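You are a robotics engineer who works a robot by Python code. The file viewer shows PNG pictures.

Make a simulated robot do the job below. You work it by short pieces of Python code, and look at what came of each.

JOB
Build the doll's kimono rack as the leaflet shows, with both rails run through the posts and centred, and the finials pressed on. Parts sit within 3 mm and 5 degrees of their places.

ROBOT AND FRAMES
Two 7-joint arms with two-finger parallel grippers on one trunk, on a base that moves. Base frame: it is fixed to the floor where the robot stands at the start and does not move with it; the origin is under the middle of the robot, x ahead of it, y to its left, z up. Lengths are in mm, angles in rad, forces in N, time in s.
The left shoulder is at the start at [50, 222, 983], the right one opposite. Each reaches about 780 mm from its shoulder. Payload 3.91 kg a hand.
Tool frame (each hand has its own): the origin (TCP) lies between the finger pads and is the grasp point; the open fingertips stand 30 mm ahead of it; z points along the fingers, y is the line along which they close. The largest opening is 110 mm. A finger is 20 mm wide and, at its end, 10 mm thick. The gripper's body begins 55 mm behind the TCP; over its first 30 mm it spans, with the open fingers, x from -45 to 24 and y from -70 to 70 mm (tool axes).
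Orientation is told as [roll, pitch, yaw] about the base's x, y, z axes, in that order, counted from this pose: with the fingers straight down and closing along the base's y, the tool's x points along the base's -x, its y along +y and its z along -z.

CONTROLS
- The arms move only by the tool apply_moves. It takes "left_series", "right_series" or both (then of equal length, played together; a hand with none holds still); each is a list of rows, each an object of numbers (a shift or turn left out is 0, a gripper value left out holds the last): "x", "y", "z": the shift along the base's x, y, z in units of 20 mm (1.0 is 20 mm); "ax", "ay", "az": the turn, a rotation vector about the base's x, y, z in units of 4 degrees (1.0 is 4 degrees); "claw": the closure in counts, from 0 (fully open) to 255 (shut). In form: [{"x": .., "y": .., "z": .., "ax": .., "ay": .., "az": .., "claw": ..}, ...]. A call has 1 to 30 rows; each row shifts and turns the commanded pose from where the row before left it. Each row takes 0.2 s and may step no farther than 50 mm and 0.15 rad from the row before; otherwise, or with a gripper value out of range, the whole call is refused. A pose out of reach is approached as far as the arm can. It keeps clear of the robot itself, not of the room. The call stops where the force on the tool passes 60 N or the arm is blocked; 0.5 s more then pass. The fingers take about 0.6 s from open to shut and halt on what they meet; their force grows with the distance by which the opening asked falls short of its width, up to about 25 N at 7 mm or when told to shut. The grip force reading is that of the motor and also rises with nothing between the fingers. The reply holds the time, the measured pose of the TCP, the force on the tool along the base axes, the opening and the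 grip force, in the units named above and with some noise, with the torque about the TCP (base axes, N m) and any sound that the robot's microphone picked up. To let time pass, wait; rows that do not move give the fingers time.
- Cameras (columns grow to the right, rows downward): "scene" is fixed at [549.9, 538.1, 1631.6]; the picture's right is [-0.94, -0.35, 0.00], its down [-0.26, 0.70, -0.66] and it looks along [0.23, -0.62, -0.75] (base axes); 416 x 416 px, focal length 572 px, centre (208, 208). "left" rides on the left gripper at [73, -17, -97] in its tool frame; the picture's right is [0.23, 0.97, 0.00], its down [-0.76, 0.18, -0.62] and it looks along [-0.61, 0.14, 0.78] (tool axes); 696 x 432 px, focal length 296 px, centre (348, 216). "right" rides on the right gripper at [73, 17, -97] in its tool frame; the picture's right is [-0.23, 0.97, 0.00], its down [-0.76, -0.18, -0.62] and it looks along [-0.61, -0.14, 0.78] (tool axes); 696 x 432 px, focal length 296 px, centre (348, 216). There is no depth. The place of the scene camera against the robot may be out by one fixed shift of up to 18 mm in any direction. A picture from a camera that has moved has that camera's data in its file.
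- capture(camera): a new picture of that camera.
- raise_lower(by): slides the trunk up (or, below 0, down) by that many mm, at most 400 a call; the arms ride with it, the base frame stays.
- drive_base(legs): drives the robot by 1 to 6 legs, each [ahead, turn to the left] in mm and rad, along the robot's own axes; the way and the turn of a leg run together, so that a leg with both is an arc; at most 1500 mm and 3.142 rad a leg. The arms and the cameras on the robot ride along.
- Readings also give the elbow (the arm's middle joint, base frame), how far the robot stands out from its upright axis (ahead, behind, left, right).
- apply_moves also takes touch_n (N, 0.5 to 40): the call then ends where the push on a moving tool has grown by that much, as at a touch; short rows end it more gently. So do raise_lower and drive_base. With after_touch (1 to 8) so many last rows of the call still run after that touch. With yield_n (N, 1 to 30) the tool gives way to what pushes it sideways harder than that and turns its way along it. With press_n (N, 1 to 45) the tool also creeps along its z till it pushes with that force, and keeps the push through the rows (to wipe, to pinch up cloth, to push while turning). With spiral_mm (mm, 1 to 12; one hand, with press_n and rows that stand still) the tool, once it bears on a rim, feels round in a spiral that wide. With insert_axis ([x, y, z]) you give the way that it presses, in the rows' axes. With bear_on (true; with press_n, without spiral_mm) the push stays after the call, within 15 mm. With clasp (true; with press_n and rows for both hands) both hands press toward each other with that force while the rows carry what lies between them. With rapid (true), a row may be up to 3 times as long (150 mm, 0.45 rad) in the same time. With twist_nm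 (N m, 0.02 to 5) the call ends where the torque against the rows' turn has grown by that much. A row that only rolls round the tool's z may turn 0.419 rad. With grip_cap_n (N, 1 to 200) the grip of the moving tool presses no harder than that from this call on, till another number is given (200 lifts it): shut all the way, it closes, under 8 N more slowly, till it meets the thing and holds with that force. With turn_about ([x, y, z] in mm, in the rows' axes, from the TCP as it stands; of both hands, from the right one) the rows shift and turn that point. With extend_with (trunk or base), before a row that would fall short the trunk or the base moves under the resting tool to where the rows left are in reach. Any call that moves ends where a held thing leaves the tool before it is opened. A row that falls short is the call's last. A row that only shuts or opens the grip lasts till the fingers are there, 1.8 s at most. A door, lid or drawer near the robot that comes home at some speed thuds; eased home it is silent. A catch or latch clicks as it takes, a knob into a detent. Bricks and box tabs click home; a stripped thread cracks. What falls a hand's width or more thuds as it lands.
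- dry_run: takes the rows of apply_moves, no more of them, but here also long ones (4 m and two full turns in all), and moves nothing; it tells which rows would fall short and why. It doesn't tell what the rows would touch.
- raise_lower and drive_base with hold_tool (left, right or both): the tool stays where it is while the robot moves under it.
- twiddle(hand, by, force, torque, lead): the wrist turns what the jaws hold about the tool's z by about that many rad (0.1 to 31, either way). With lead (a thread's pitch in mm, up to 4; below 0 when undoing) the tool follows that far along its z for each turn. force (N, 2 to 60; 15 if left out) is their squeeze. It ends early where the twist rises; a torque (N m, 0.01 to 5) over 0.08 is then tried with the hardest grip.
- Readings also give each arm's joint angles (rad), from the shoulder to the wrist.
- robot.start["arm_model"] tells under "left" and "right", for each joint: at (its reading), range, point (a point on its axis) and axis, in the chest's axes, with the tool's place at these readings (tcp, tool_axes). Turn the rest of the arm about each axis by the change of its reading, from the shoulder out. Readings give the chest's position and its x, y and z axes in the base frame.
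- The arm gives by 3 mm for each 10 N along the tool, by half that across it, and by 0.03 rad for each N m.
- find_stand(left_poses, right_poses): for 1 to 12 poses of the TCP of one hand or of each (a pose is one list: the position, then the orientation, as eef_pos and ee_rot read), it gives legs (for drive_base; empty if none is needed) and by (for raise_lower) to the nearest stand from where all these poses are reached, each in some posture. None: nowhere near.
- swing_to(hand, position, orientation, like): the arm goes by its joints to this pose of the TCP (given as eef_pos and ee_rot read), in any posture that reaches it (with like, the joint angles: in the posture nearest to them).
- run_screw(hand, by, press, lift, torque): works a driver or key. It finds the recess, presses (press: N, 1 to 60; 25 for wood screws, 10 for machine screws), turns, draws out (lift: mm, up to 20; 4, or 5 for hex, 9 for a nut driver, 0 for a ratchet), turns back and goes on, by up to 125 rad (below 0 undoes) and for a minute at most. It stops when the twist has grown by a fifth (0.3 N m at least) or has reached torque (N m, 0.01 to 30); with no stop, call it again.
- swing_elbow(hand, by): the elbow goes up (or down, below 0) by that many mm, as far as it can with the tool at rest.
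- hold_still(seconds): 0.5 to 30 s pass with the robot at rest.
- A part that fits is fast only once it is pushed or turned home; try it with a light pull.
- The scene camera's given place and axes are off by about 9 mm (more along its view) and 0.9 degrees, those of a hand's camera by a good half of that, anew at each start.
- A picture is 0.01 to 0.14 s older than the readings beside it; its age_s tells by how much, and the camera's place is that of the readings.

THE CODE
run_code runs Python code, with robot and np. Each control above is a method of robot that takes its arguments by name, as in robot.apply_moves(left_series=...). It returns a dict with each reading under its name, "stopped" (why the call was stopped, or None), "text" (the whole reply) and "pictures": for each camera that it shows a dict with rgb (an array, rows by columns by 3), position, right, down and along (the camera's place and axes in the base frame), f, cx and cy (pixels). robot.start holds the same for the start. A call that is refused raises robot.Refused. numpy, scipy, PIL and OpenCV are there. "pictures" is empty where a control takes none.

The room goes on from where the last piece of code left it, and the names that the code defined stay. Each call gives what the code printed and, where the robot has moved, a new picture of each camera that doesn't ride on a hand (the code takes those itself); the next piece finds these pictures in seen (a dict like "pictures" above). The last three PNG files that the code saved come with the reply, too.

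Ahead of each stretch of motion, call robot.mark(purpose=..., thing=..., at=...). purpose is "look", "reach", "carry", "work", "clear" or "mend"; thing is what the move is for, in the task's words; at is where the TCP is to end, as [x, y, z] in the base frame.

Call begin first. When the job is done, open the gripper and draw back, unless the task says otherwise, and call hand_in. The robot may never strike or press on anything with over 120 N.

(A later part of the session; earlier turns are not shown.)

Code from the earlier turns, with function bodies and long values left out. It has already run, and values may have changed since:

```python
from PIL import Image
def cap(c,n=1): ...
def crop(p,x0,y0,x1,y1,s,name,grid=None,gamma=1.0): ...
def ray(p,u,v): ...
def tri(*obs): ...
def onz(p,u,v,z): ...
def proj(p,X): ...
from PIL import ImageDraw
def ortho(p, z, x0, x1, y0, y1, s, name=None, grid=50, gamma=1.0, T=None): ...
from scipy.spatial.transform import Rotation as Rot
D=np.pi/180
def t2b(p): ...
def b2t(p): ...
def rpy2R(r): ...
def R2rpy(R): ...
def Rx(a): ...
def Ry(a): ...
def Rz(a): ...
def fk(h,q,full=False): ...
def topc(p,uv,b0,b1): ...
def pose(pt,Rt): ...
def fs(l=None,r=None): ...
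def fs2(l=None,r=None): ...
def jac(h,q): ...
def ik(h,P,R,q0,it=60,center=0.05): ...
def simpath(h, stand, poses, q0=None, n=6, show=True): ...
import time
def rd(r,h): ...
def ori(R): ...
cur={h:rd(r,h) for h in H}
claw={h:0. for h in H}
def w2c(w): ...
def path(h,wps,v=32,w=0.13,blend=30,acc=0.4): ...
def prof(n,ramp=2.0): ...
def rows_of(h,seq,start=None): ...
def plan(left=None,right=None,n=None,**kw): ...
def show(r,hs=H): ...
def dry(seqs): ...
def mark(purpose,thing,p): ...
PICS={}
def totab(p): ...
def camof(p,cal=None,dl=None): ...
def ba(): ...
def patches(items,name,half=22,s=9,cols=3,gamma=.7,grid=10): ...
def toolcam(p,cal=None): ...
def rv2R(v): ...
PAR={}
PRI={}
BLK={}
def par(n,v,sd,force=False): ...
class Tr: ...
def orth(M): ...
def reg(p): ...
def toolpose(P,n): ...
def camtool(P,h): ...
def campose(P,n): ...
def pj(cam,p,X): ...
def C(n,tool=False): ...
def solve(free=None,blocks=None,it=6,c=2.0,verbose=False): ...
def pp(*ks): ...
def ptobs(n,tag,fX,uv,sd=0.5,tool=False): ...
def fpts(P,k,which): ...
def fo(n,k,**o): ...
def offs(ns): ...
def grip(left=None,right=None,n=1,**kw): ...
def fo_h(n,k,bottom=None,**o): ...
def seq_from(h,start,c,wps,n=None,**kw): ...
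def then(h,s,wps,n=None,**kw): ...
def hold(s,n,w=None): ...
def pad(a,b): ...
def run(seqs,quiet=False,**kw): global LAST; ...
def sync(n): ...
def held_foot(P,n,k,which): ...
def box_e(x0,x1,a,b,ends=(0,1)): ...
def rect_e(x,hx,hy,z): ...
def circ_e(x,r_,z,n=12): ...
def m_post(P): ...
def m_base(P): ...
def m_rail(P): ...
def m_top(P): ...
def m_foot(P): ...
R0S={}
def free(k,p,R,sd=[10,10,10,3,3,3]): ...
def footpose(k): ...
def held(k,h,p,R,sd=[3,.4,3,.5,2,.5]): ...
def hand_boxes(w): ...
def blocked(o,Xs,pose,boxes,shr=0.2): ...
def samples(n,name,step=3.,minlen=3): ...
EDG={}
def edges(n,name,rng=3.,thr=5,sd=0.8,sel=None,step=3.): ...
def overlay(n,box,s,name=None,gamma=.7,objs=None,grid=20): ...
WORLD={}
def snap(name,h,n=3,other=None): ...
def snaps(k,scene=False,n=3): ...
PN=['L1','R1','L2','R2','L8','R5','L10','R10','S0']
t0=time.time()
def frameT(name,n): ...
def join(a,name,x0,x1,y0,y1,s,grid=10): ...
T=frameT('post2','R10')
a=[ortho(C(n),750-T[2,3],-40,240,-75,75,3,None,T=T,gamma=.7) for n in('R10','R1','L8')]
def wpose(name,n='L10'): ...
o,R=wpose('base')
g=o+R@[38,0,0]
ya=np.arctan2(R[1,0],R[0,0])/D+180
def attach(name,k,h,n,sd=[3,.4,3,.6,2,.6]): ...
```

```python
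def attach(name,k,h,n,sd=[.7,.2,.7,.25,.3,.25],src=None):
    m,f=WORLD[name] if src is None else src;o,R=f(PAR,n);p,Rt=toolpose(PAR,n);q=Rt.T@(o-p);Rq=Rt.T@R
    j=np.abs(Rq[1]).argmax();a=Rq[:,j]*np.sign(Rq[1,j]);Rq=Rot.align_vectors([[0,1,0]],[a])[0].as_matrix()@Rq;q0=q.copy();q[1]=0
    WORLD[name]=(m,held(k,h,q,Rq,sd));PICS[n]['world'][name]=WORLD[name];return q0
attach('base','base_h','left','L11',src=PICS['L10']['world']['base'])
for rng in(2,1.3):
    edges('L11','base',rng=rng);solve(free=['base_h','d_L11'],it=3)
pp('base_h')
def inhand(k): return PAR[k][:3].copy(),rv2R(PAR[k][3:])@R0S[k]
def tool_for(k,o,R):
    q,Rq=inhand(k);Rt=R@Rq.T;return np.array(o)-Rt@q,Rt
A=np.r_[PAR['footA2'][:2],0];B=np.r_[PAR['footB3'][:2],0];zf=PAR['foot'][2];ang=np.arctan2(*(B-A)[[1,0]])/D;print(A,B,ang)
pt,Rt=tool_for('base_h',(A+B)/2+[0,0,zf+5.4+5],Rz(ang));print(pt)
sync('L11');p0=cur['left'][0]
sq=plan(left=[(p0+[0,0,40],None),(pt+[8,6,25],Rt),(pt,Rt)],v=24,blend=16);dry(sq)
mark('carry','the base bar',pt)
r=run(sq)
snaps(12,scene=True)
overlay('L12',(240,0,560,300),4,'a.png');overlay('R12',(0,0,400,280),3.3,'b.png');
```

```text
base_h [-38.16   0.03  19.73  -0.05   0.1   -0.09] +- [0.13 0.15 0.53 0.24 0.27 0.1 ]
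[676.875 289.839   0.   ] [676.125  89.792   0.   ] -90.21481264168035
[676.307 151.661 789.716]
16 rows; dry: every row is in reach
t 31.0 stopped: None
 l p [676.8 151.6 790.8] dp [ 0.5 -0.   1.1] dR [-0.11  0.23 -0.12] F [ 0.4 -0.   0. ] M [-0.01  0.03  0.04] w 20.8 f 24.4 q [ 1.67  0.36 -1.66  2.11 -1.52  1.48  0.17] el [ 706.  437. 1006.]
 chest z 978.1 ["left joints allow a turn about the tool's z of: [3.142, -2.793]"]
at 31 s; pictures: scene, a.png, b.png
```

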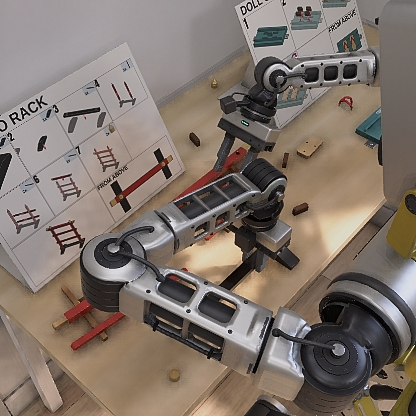

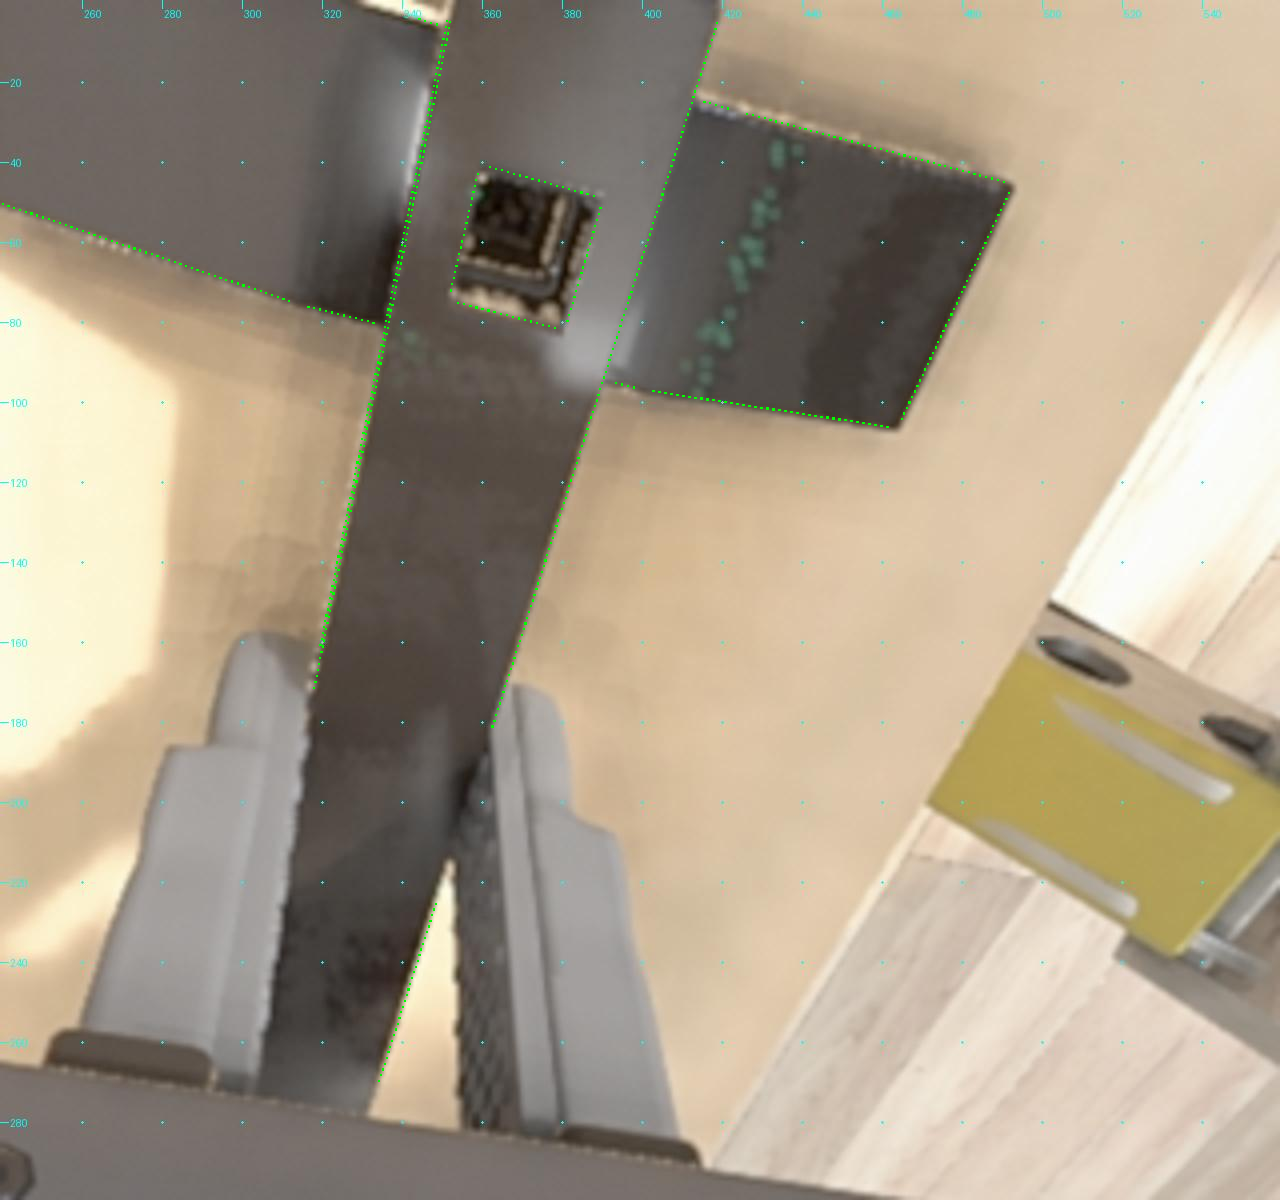

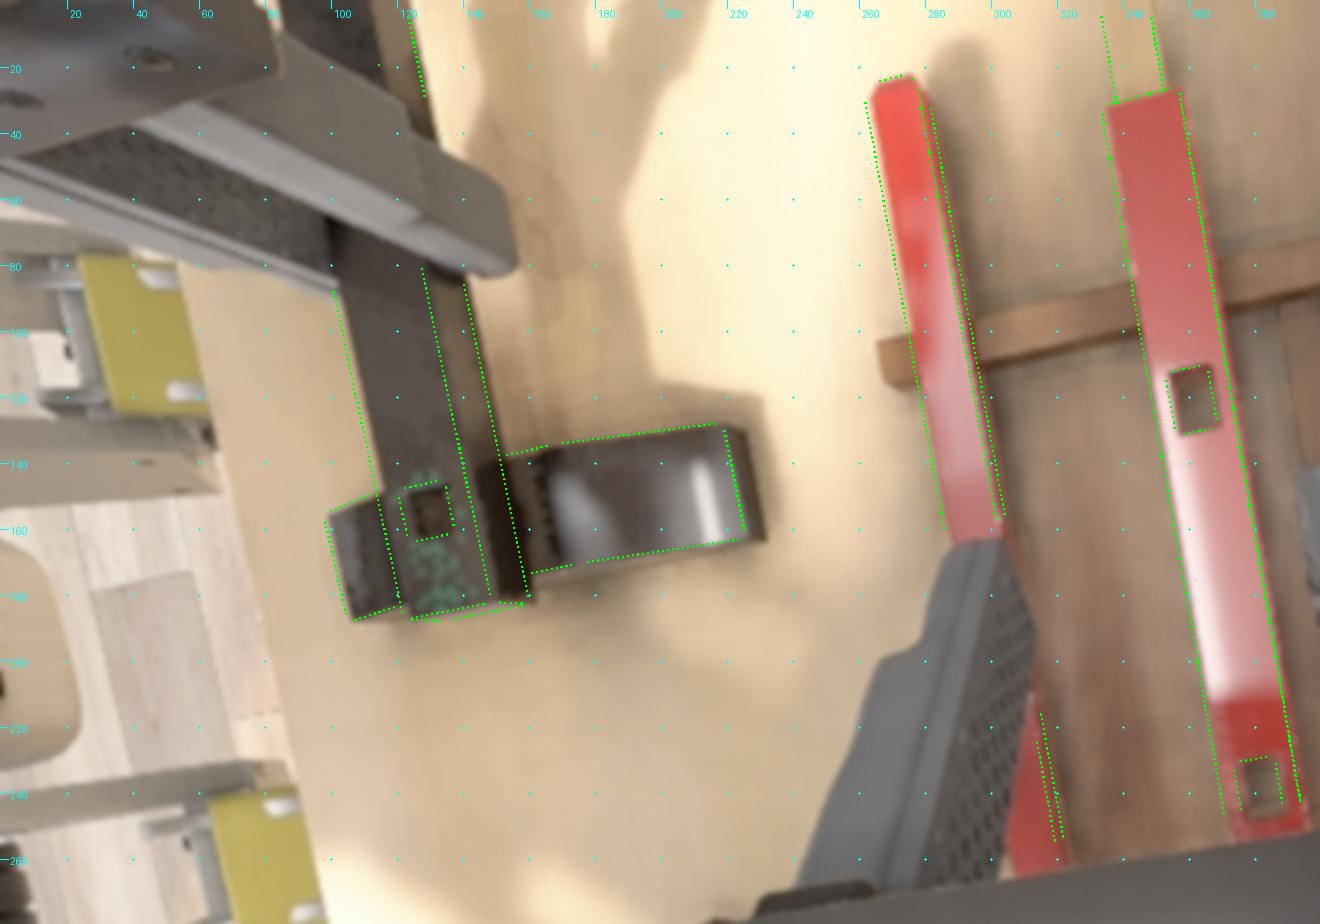

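```python
def fitpics(ns,objs=None,rngs=(2.5,1.3),free_=None,it=3):
    for rng in rngs:
        for n in ns:
            for nm in (objs or PICS[n]['world']):
                if nm in PICS[n]['world']: edges(n,nm,rng=rng)
        solve(free=free_,it=it)
fitpics(['L12','R12']);fitpics(['L11'],rngs=(1.3,))
pp('base_h','d_L12','d_R12','footA2','footB3','base','foot')
o,R=wpose('base','L12');print(o,Rot.from_matrix(Rz(90)@R).as_rotvec()/D)
for s,k in((-1,'footA2'),(1,'footB3')): print(k,(o+R@[s*100,0,-PAR['base'][2]]-np.r_[PAR[k][:2],PAR['foot'][2]]).round(2))
overlay('L12',(330,20,420,110),12,'a.png',gamma=.5);overlay('S12',(190,190,320,330),8,'b.png',objs=['base','footA','footB']);
```

```text
base_h [-38.39   0.07  19.96  -0.07  -0.1   -0.11] +- [0.33 0.14 0.43 0.23 0.22 0.09]
d_L12 [ 0.12 -0.16 -0.5   0.01 -0.03  0.01] +- [0.23 0.23 0.23 0.05 0.05 0.04]
d_R12 [-0.51  0.14  0.12 -0.    0.03 -0.03] +- [0.22 0.22 0.27 0.05 0.04 0.04]
footA2 [676.92 289.8    0.43] +- [0.24 0.22 0.12]
footB3 [676.31  89.7   -0.1 ] +- [0.22 0.19 0.09]
base [121.46  10.79   5.37 100.21   5.65] +- [0.32 0.06 0.15 0.3  0.04]
foot [ 54.42  13.6  759.47 748.38   5.24] +- [0.09 0.04 0.33 0.32 0.04]
[676.261 190.109 770.098] [-0.197  0.082 -0.318]
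footA2 [-0.13  0.32  5.4 ]
footB3 [-0.62  0.42  5.12]
at 31 s; pictures: a.png, b.png
```

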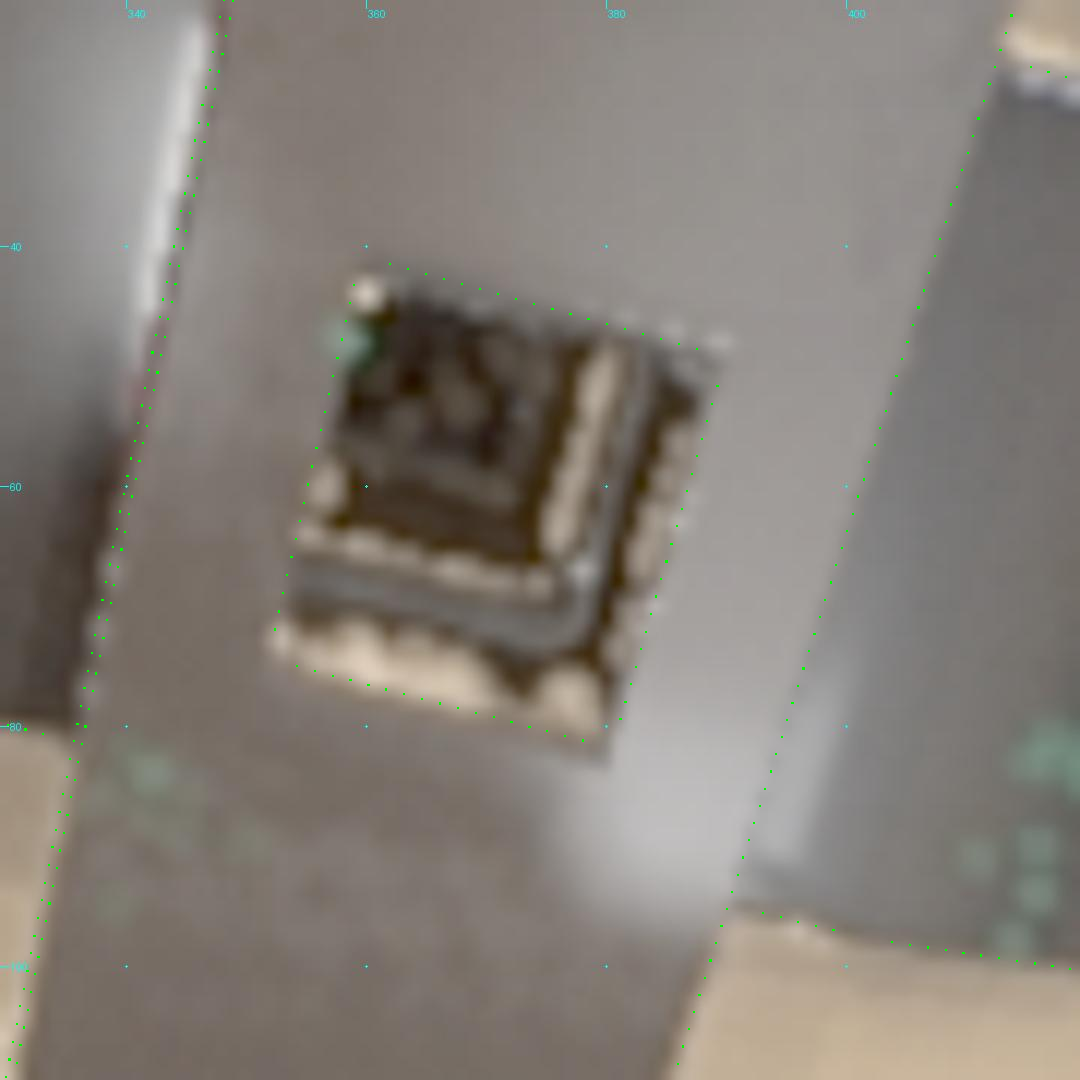

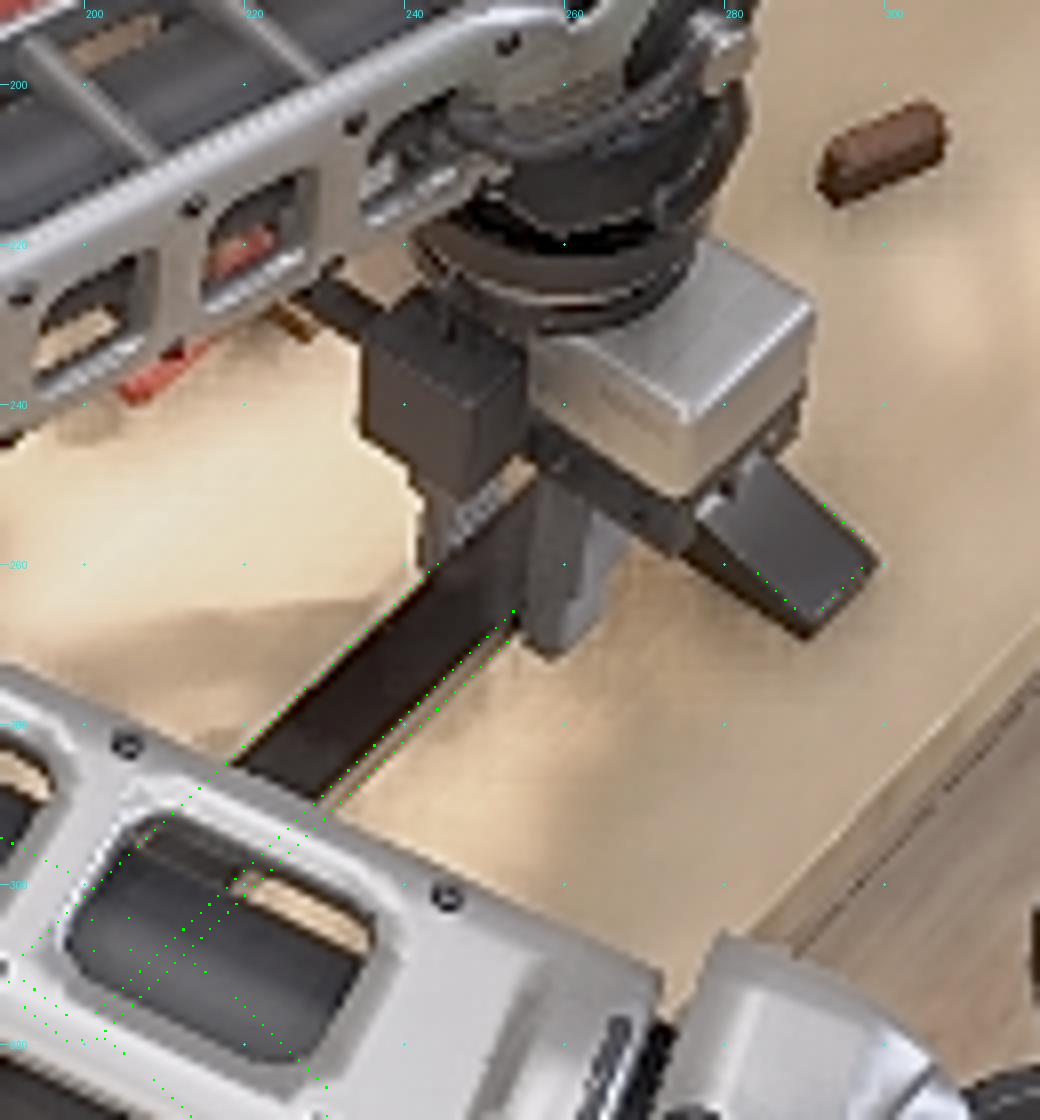

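```python
def nudge(h,dp,rv=(0,0,0),about=None):
    p,R=cur[h];Q=rv2R(rv);c=p if about is None else np.array(about)
    return c+Q@(p-c)+np.array(dp,float),Q@R
pt,Rt=nudge('left',[0.4,-0.37,-5.4],[0,0,0.13],about=o)
s=plan(left=[(pt,Rt)],n=3)['left'];s=hold(s,1)
mark('carry','the base bar',pt)
r=run(dict(left=s))
snaps(13)
fitpics(['L13','R13'],free_=['d_L13','d_R13'])
o,R=wpose('base','L13')
for s,k in((-1,'footA2'),(1,'footB3')): print(k,(o+R@[s*100,0,-PAR['base'][2]]-np.r_[PAR[k][:2],PAR['foot'][2]]).round(2))
overlay('L13',(330,20,420,110),12,'a.png',gamma=.5);
```

```text
t 31.9 stopped: None
 l p [676.9 151.5 785.2] dp [0.1 0.2 0.9] dR [-0.11  0.23 -0.25] F [1.  0.1 3.6] M [-0.01  0.04 -0.02] w 20.8 f 25.1 q [ 1.66  0.35 -1.66  2.11 -1.53  1.47  0.17] el [ 706.  436. 1003.]
 chest z 978.2 ["left joints allow a turn about the tool's z of: [3.142, -2.793]"]
footA2 [0.91 0.19 0.74]
footB3 [0.58 0.29 0.52]
at 32 s; pictures: scene, a.png
```

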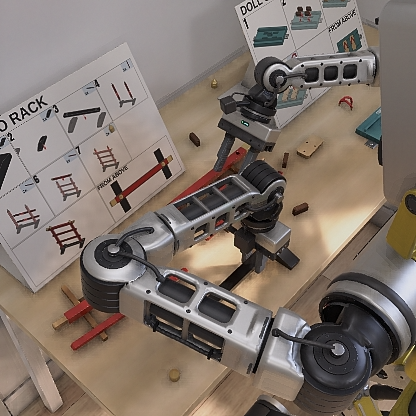

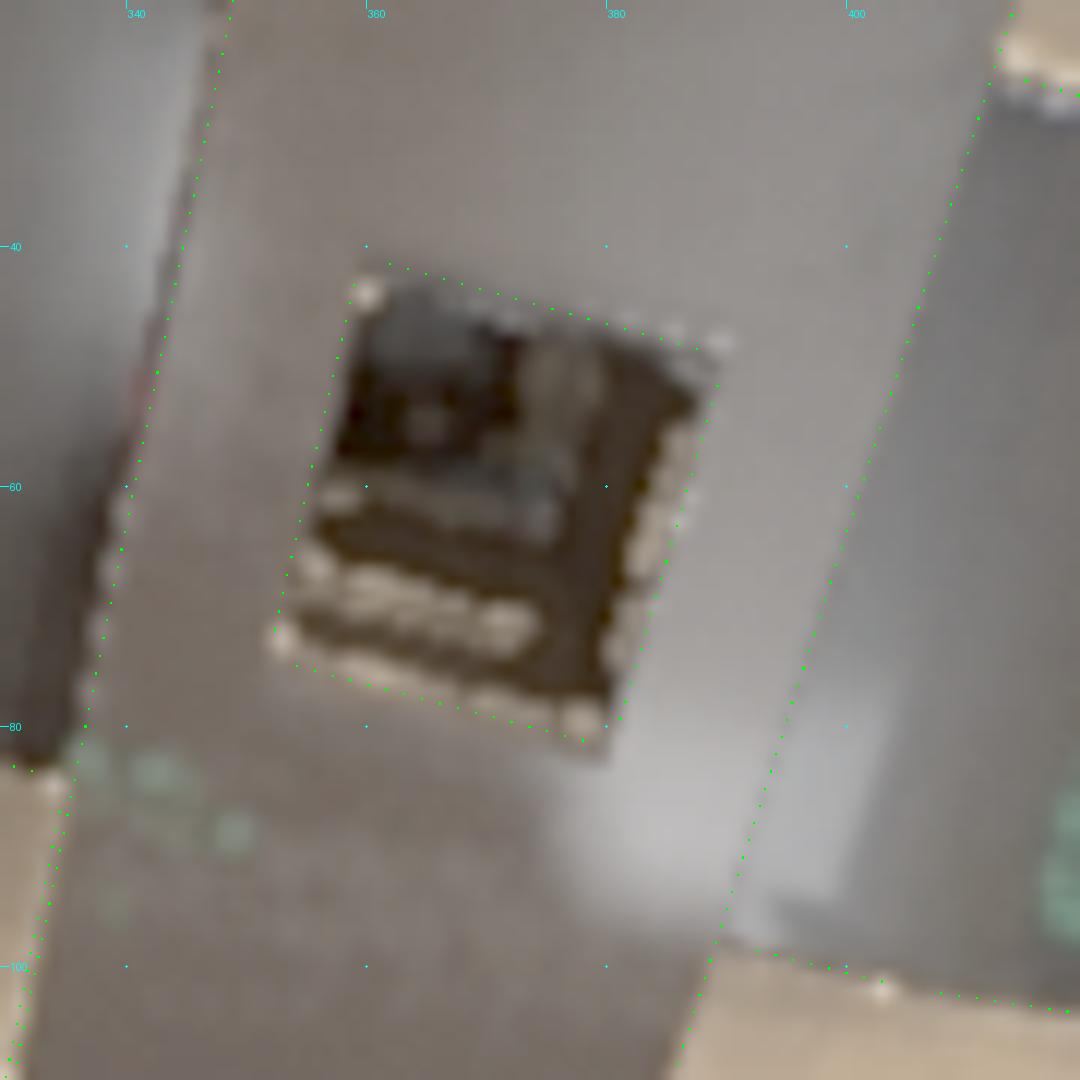

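```python
fitpics(['L13','R13'],rngs=(2.5,2,1.3))
o,R=wpose('base','L13')
for s,k in((-1,'footA2'),(1,'footB3')): print(k,(o+R@[s*100,0,-PAR['base'][2]]-np.r_[PAR[k][:2],PAR['foot'][2]]).round(2))
pp('d_L13','d_L12','base_h')
print(toolpose(PAR,'L13')[0]-toolpose(PAR,'L12')[0], fk('left',PICS['L13']['q'])[0]-fk('left',PICS['L12']['q'])[0],PICS['L13']['q'],PICS['L12']['q'])
overlay('L13',(190,0,510,130),4.3,'a.png',gamma=.6);overlay('R13',(80,100,250,210),8,'b.png',gamma=.5);
```

```text
footA2 [0.86 0.14 0.86]
footB3 [0.57 0.29 0.58]
d_L13 [ 0.77  0.03 -0.03  0.01 -0.03 -0.  ] +- [0.2  0.2  0.2  0.05 0.05 0.04]
d_L12 [ 0.02 -0.19 -0.51  0.01 -0.02  0.02] +- [0.2  0.2  0.2  0.05 0.05 0.04]
base_h [-38.37   0.08  19.93  -0.18  -0.12  -0.12] +- [0.32 0.13 0.39 0.22 0.2  0.08]
[ 1.177 -0.146 -4.527] [ 1.473 -0.491 -4.71 ] [1.66, 0.354, -1.665, 2.108, -1.531, 1.471, 0.169] [1.669, 0.356, -1.656, 2.114, -1.518, 1.477, 0.173]
at 32 s; pictures: a.png, b.png
```

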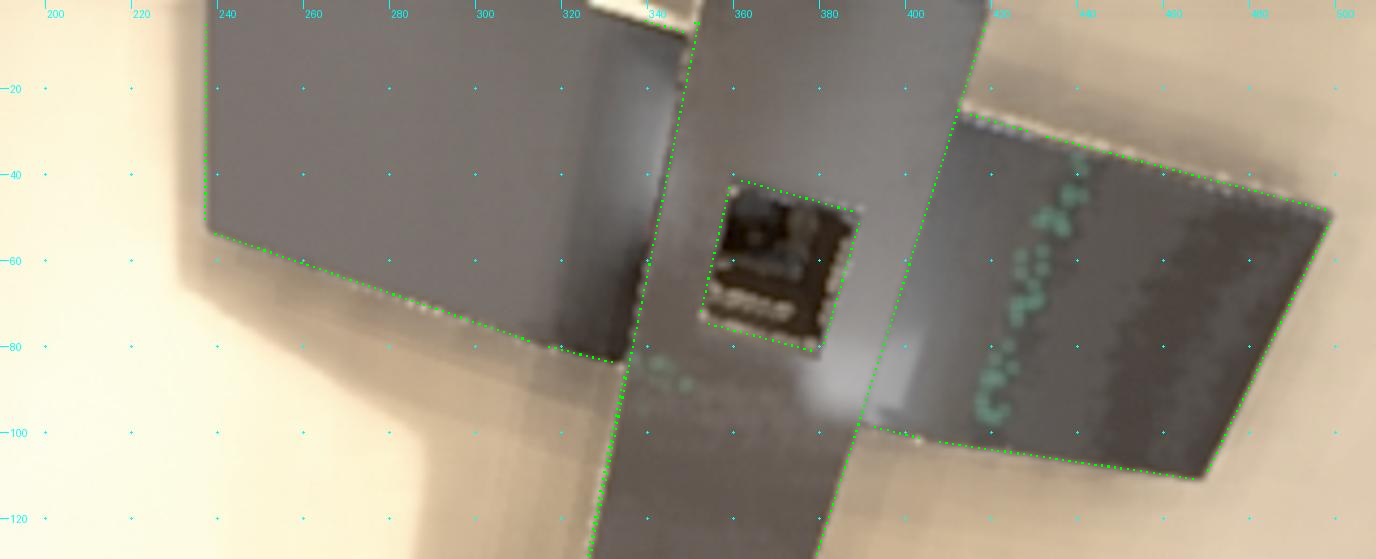

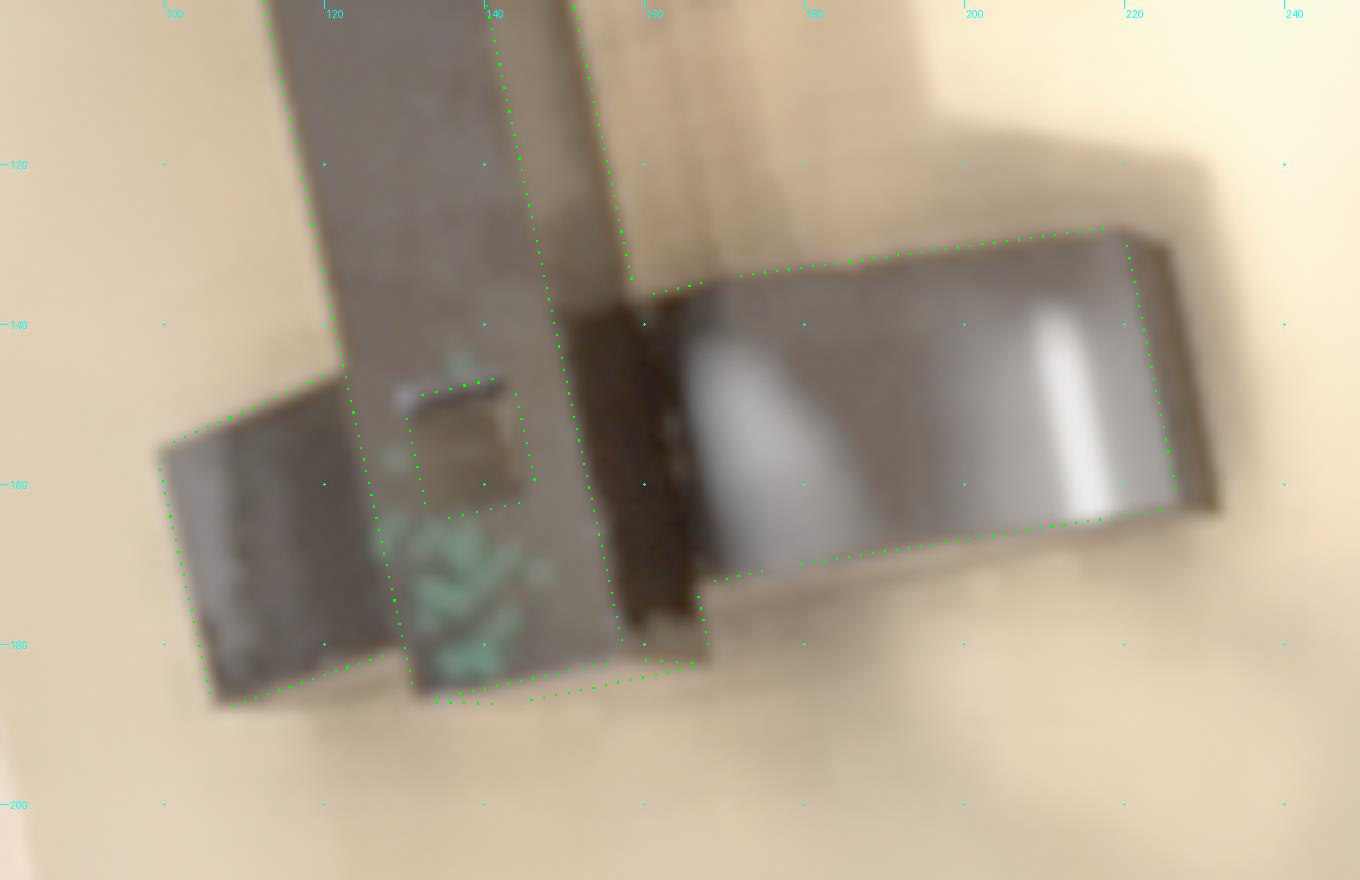

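```python
o,R=wpose('base','L13');WORLD['base']=(m_base,free('base2',o,R,[.6,.6,.6,.15,.15,.2]))
AL=42
def post_grasp(name):
    o,R=wpose(name);ya=np.arctan2(R[1,0],R[0,0])/D+90
    g=o+R@[64,0,0];g[2]=774.7;return g,ori(Rz(ya)@Rx(AL)@Rz(-90)),ya
g1,G1,y1=post_grasp('post1');g2,G2,y2=post_grasp('post2');print(g1,y1,g2,y2)
sync('L13');sync('R13')
p0,R0_=cur['left']
sl=hold([(p0+[0,0,0.3],R0_,w2c(40))],1)
sl=then('left',sl,[(p0+[2,2,45],None),([715,205,860],ori(Rz(125))),([790,305,860],ori(Rx(18)@Rz(195))),(g1+[0,-8,45],G1,38)],w=0.14,blend=20)
sr=hold([(cur['right'][0],cur['right'][1],claw['right'])],len(sl)-9)
sr=then('right',sr,[(g2+[0,-6,30],G2,38)],n=8)
sl,sr=pad(sl,sr);sq=dict(left=sl,right=sr);dry(sq)
```

```text
[837.397 396.3   774.7  ] -7.851235482506553 [839.39   77.098 774.7  ] -0.18045449238296385
28 rows; dry: every row is in reach
at 32 s; pictures: scene
```

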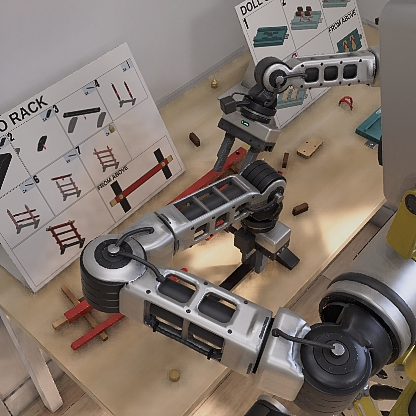

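```python
mark('clear','the base bar',p0)
grip(left=40,quiet=True)
sl=plan(left=[(p0+[1,1,45],None),([715,205,860],ori(Rz(125))),([790,305,860],ori(Rx(18)@Rz(195))),(g1+[0,-8,45],G1,38)],w=0.14,blend=20)['left']
sr=hold([(cur['right'][0],cur['right'][1],claw['right'])],len(sl)-9)
sr=then('right',sr,[(g2+[0,-6,30],G2,38)],n=8)
sl,sr=pad(sl,sr);sq=dict(left=sl,right=sr)
mark('reach','the two posts',g1+[0,-8,45])
r=run(sq)
snaps(14,scene=True)
fitpics(['L14','R14'])
pp('post1','post2','post','base2','footA2','footB3','c_left','c_right','d_L14','d_R14')
overlay('L14',(0,0,696,300),2,'a.png');overlay('R14',(0,0,696,300),2,'b.png');overlay('S14',(170,190,320,370),6,'c.png',objs=['base','footA','footB']);
```

```text
t 38.1 stopped: None
 l p [837.1 387.9 818.7] dp [-0.3 -0.4 -1. ] dR [ 0.11 -0.06  0.21] F [-0.5  0.4  0. ] M [ 0.02 -0.03  0.02] w 38.8 f 0.1 q [ 1.9   0.54 -2.08  1.74 -1.75  1.82  2.55] el [ 676.  492. 1058.]
 r p [839.9  71.2 805.1] dp [0.5 0.1 0.4] dR [-0.4   0.09 -0.41] F [ 0.8  0.2 -0.8] M [ 0.   -0.03 -0.02] w 38.4 f 0.0 q [ 1.46  0.74 -1.54  1.69 -1.18  0.97 -0.77] el [ 654. -279.  958.]
 chest z 983.1 ["left joints allow a turn about the tool's z of: [5.411, -0.524]", "right joints allow a turn about the tool's z of: [4.538, -2.269]"]
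post1 [846.25 459.7  757.3   -0.06  -0.1    0.07] +- [0.26 0.28 0.41 0.09 0.14 0.07]
post2 [839.61 141.05 757.2    0.06  -0.01   0.13] +- [0.16 0.19 0.32 0.08 0.14 0.05]
post [209.74   7.83   7.78  59.92 139.92   6.4    4.47  25.04   4.7    4.9 ] +- [0.21 0.04 0.08 0.14 0.2  0.07 0.05 3.   0.07 0.15]
base2 [677.31 189.89 765.62  -0.01  -0.01  -0.08] +- [0.46 0.31 0.45 0.13 0.15 0.15]
footA2 [676.88 289.82   0.44] +- [0.23 0.2  0.12]
footB3 [676.25  89.66  -0.07] +- [0.18 0.16 0.07]
c_left [ 9.67  2.79 -7.93 -0.23 -0.08 -0.46] +- [0.22 0.14 0.25 0.04 0.06 0.04]
c_right [ 3.22 -0.4  -9.3   0.31 -0.28 -0.  ] +- [0.23 0.15 0.25 0.04 0.06 0.04]
d_L14 [-0.04 -0.2  -0.22 -0.    0.   -0.01] +- [0.24 0.27 0.37 0.05 0.05 0.05]
d_R14 [-0.08 -0.14  0.62 -0.    0.03  0.01] +- [0.17 0.18 0.23 0.05 0.04 0.04]
at 38 s; pictures: scene, a.png, b.png, c.png
```

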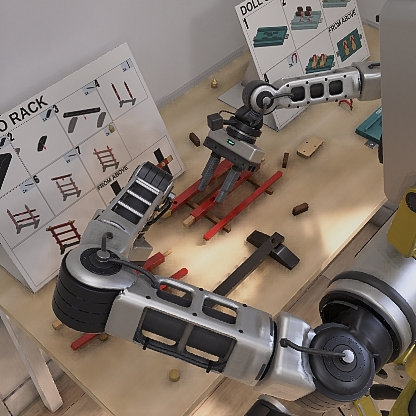

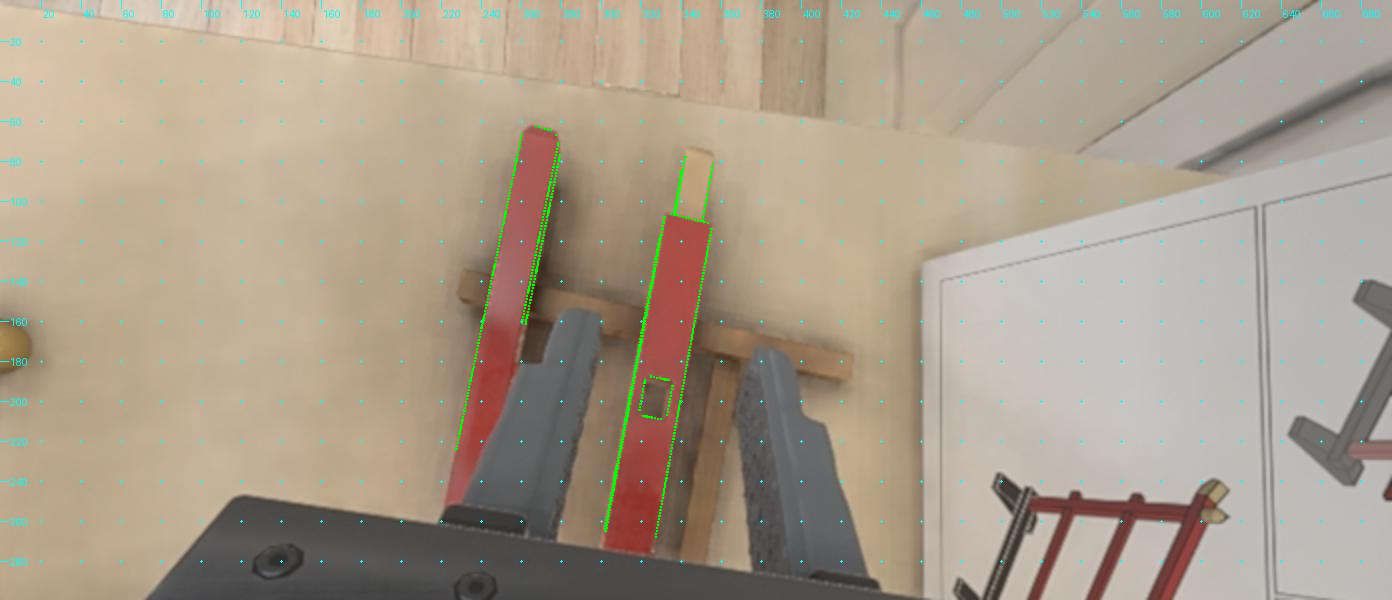

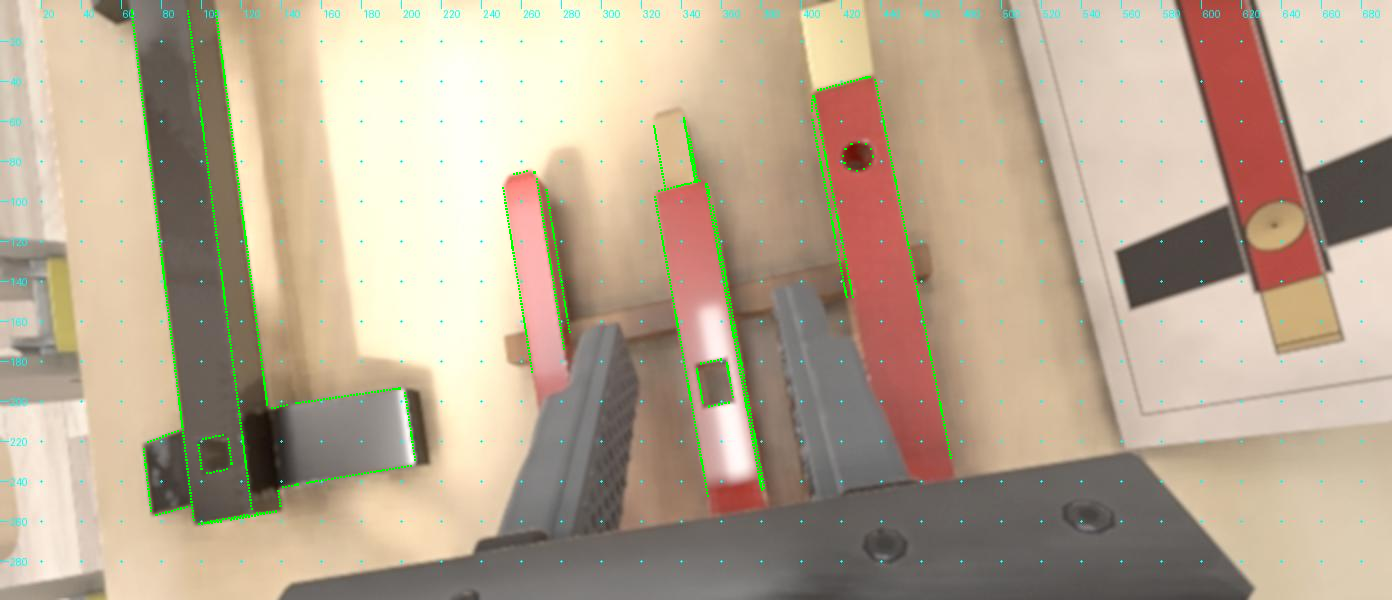

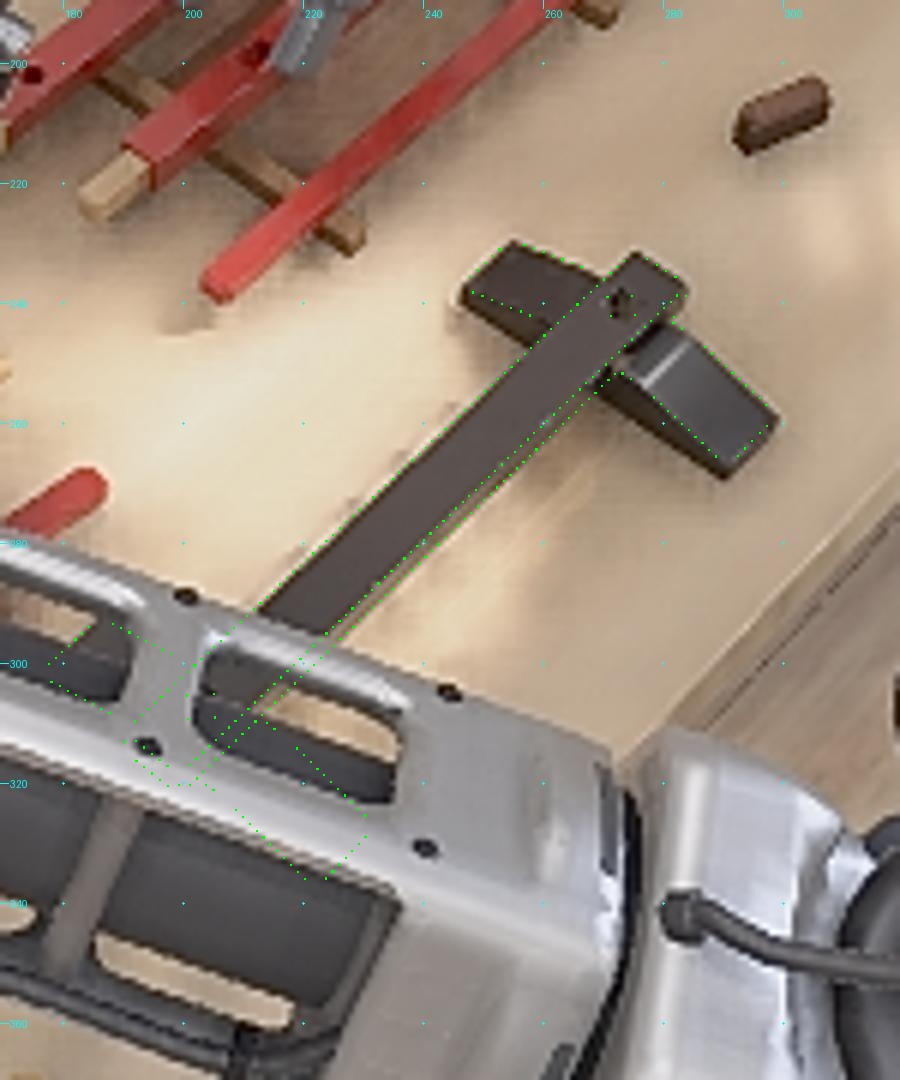

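```python
sync('L14');sync('R14')
g1,G1,y1=post_grasp('post1');g2,G2,y2=post_grasp('post2')
mark('reach','the two posts',g1)
r=run(plan(left=[(g1+[0,0,12],G1,34),(g1,G1)],right=[(g2+[0,0,10],G2,34),(g2,G2)],v=14,blend=8),quiet=True)
r=grip(0,0)
snaps(15)
print(attach('post1','post1_h','left','L15'),attach('post2','post2_h','right','R15'))
for n in('L15','R15'): PICS[n]['world']=dict(WORLD)
fitpics(['L15','R15'],rngs=(3,2,1.3))
pp('post1_h','post2_h','post','d_L15','d_R15')
overlay('L15',(250,40,450,290),5,'a.png');overlay('R15',(250,20,450,270),5,'b.png');
```

```text
t 40.5 stopped: None
 l p [838.6 396.5 774.4] dp [ 1.1  0.2 -0.3] dR [ 0.11 -0.02  0.2 ] F [-0.3  0.2  0.3] M [-0.01 -0.    0.02] w 15.8 f 25.0 q [ 1.83  0.54 -2.14  1.72 -1.81  1.73  2.58] el [ 680.  490. 1041.]
 r p [839.6  77.1 774. ] dp [ 0.2 -0.  -0.7] dR [0.11 0.21 0.27] F [ 0.1 -0.5 -0.2] M [ 0.02 -0.02  0.01] w 15.6 f 24.8 q [ 1.4   0.72 -1.56  1.66 -1.2   0.92 -0.81] el [ 658. -272.  943.]
 chest z 983.2 ["left joints allow a turn about the tool's z of: [5.585, -0.349]", "right joints allow a turn about the tool's z of: [4.538, -2.269]"]
[36.366 -0.588 55.466] [36.012  1.264 55.166]
post1_h [35.89  0.18 54.97 -0.25  0.07  0.1 ] +- [0.23 0.09 0.43 0.18 0.29 0.19]
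post2_h [36.15  0.08 55.23  0.07 -0.13  0.02] +- [0.22 0.1  0.43 0.18 0.29 0.19]
post [209.7    7.82   7.78  59.92 139.9    6.44   4.49  25.05   4.65   4.87] +- [0.2  0.04 0.08 0.12 0.19 0.05 0.04 3.   0.05 0.14]
d_L15 [-0.23  0.34  0.24  0.01  0.01 -0.01] +- [0.23 0.33 0.4  0.05 0.05 0.05]
d_R15 [ 1.03 -0.18 -0.09  0.   -0.02 -0.03] +- [0.17 0.17 0.2  0.05 0.04 0.04]
at 41 s; pictures: scene, a.png, b.png
```

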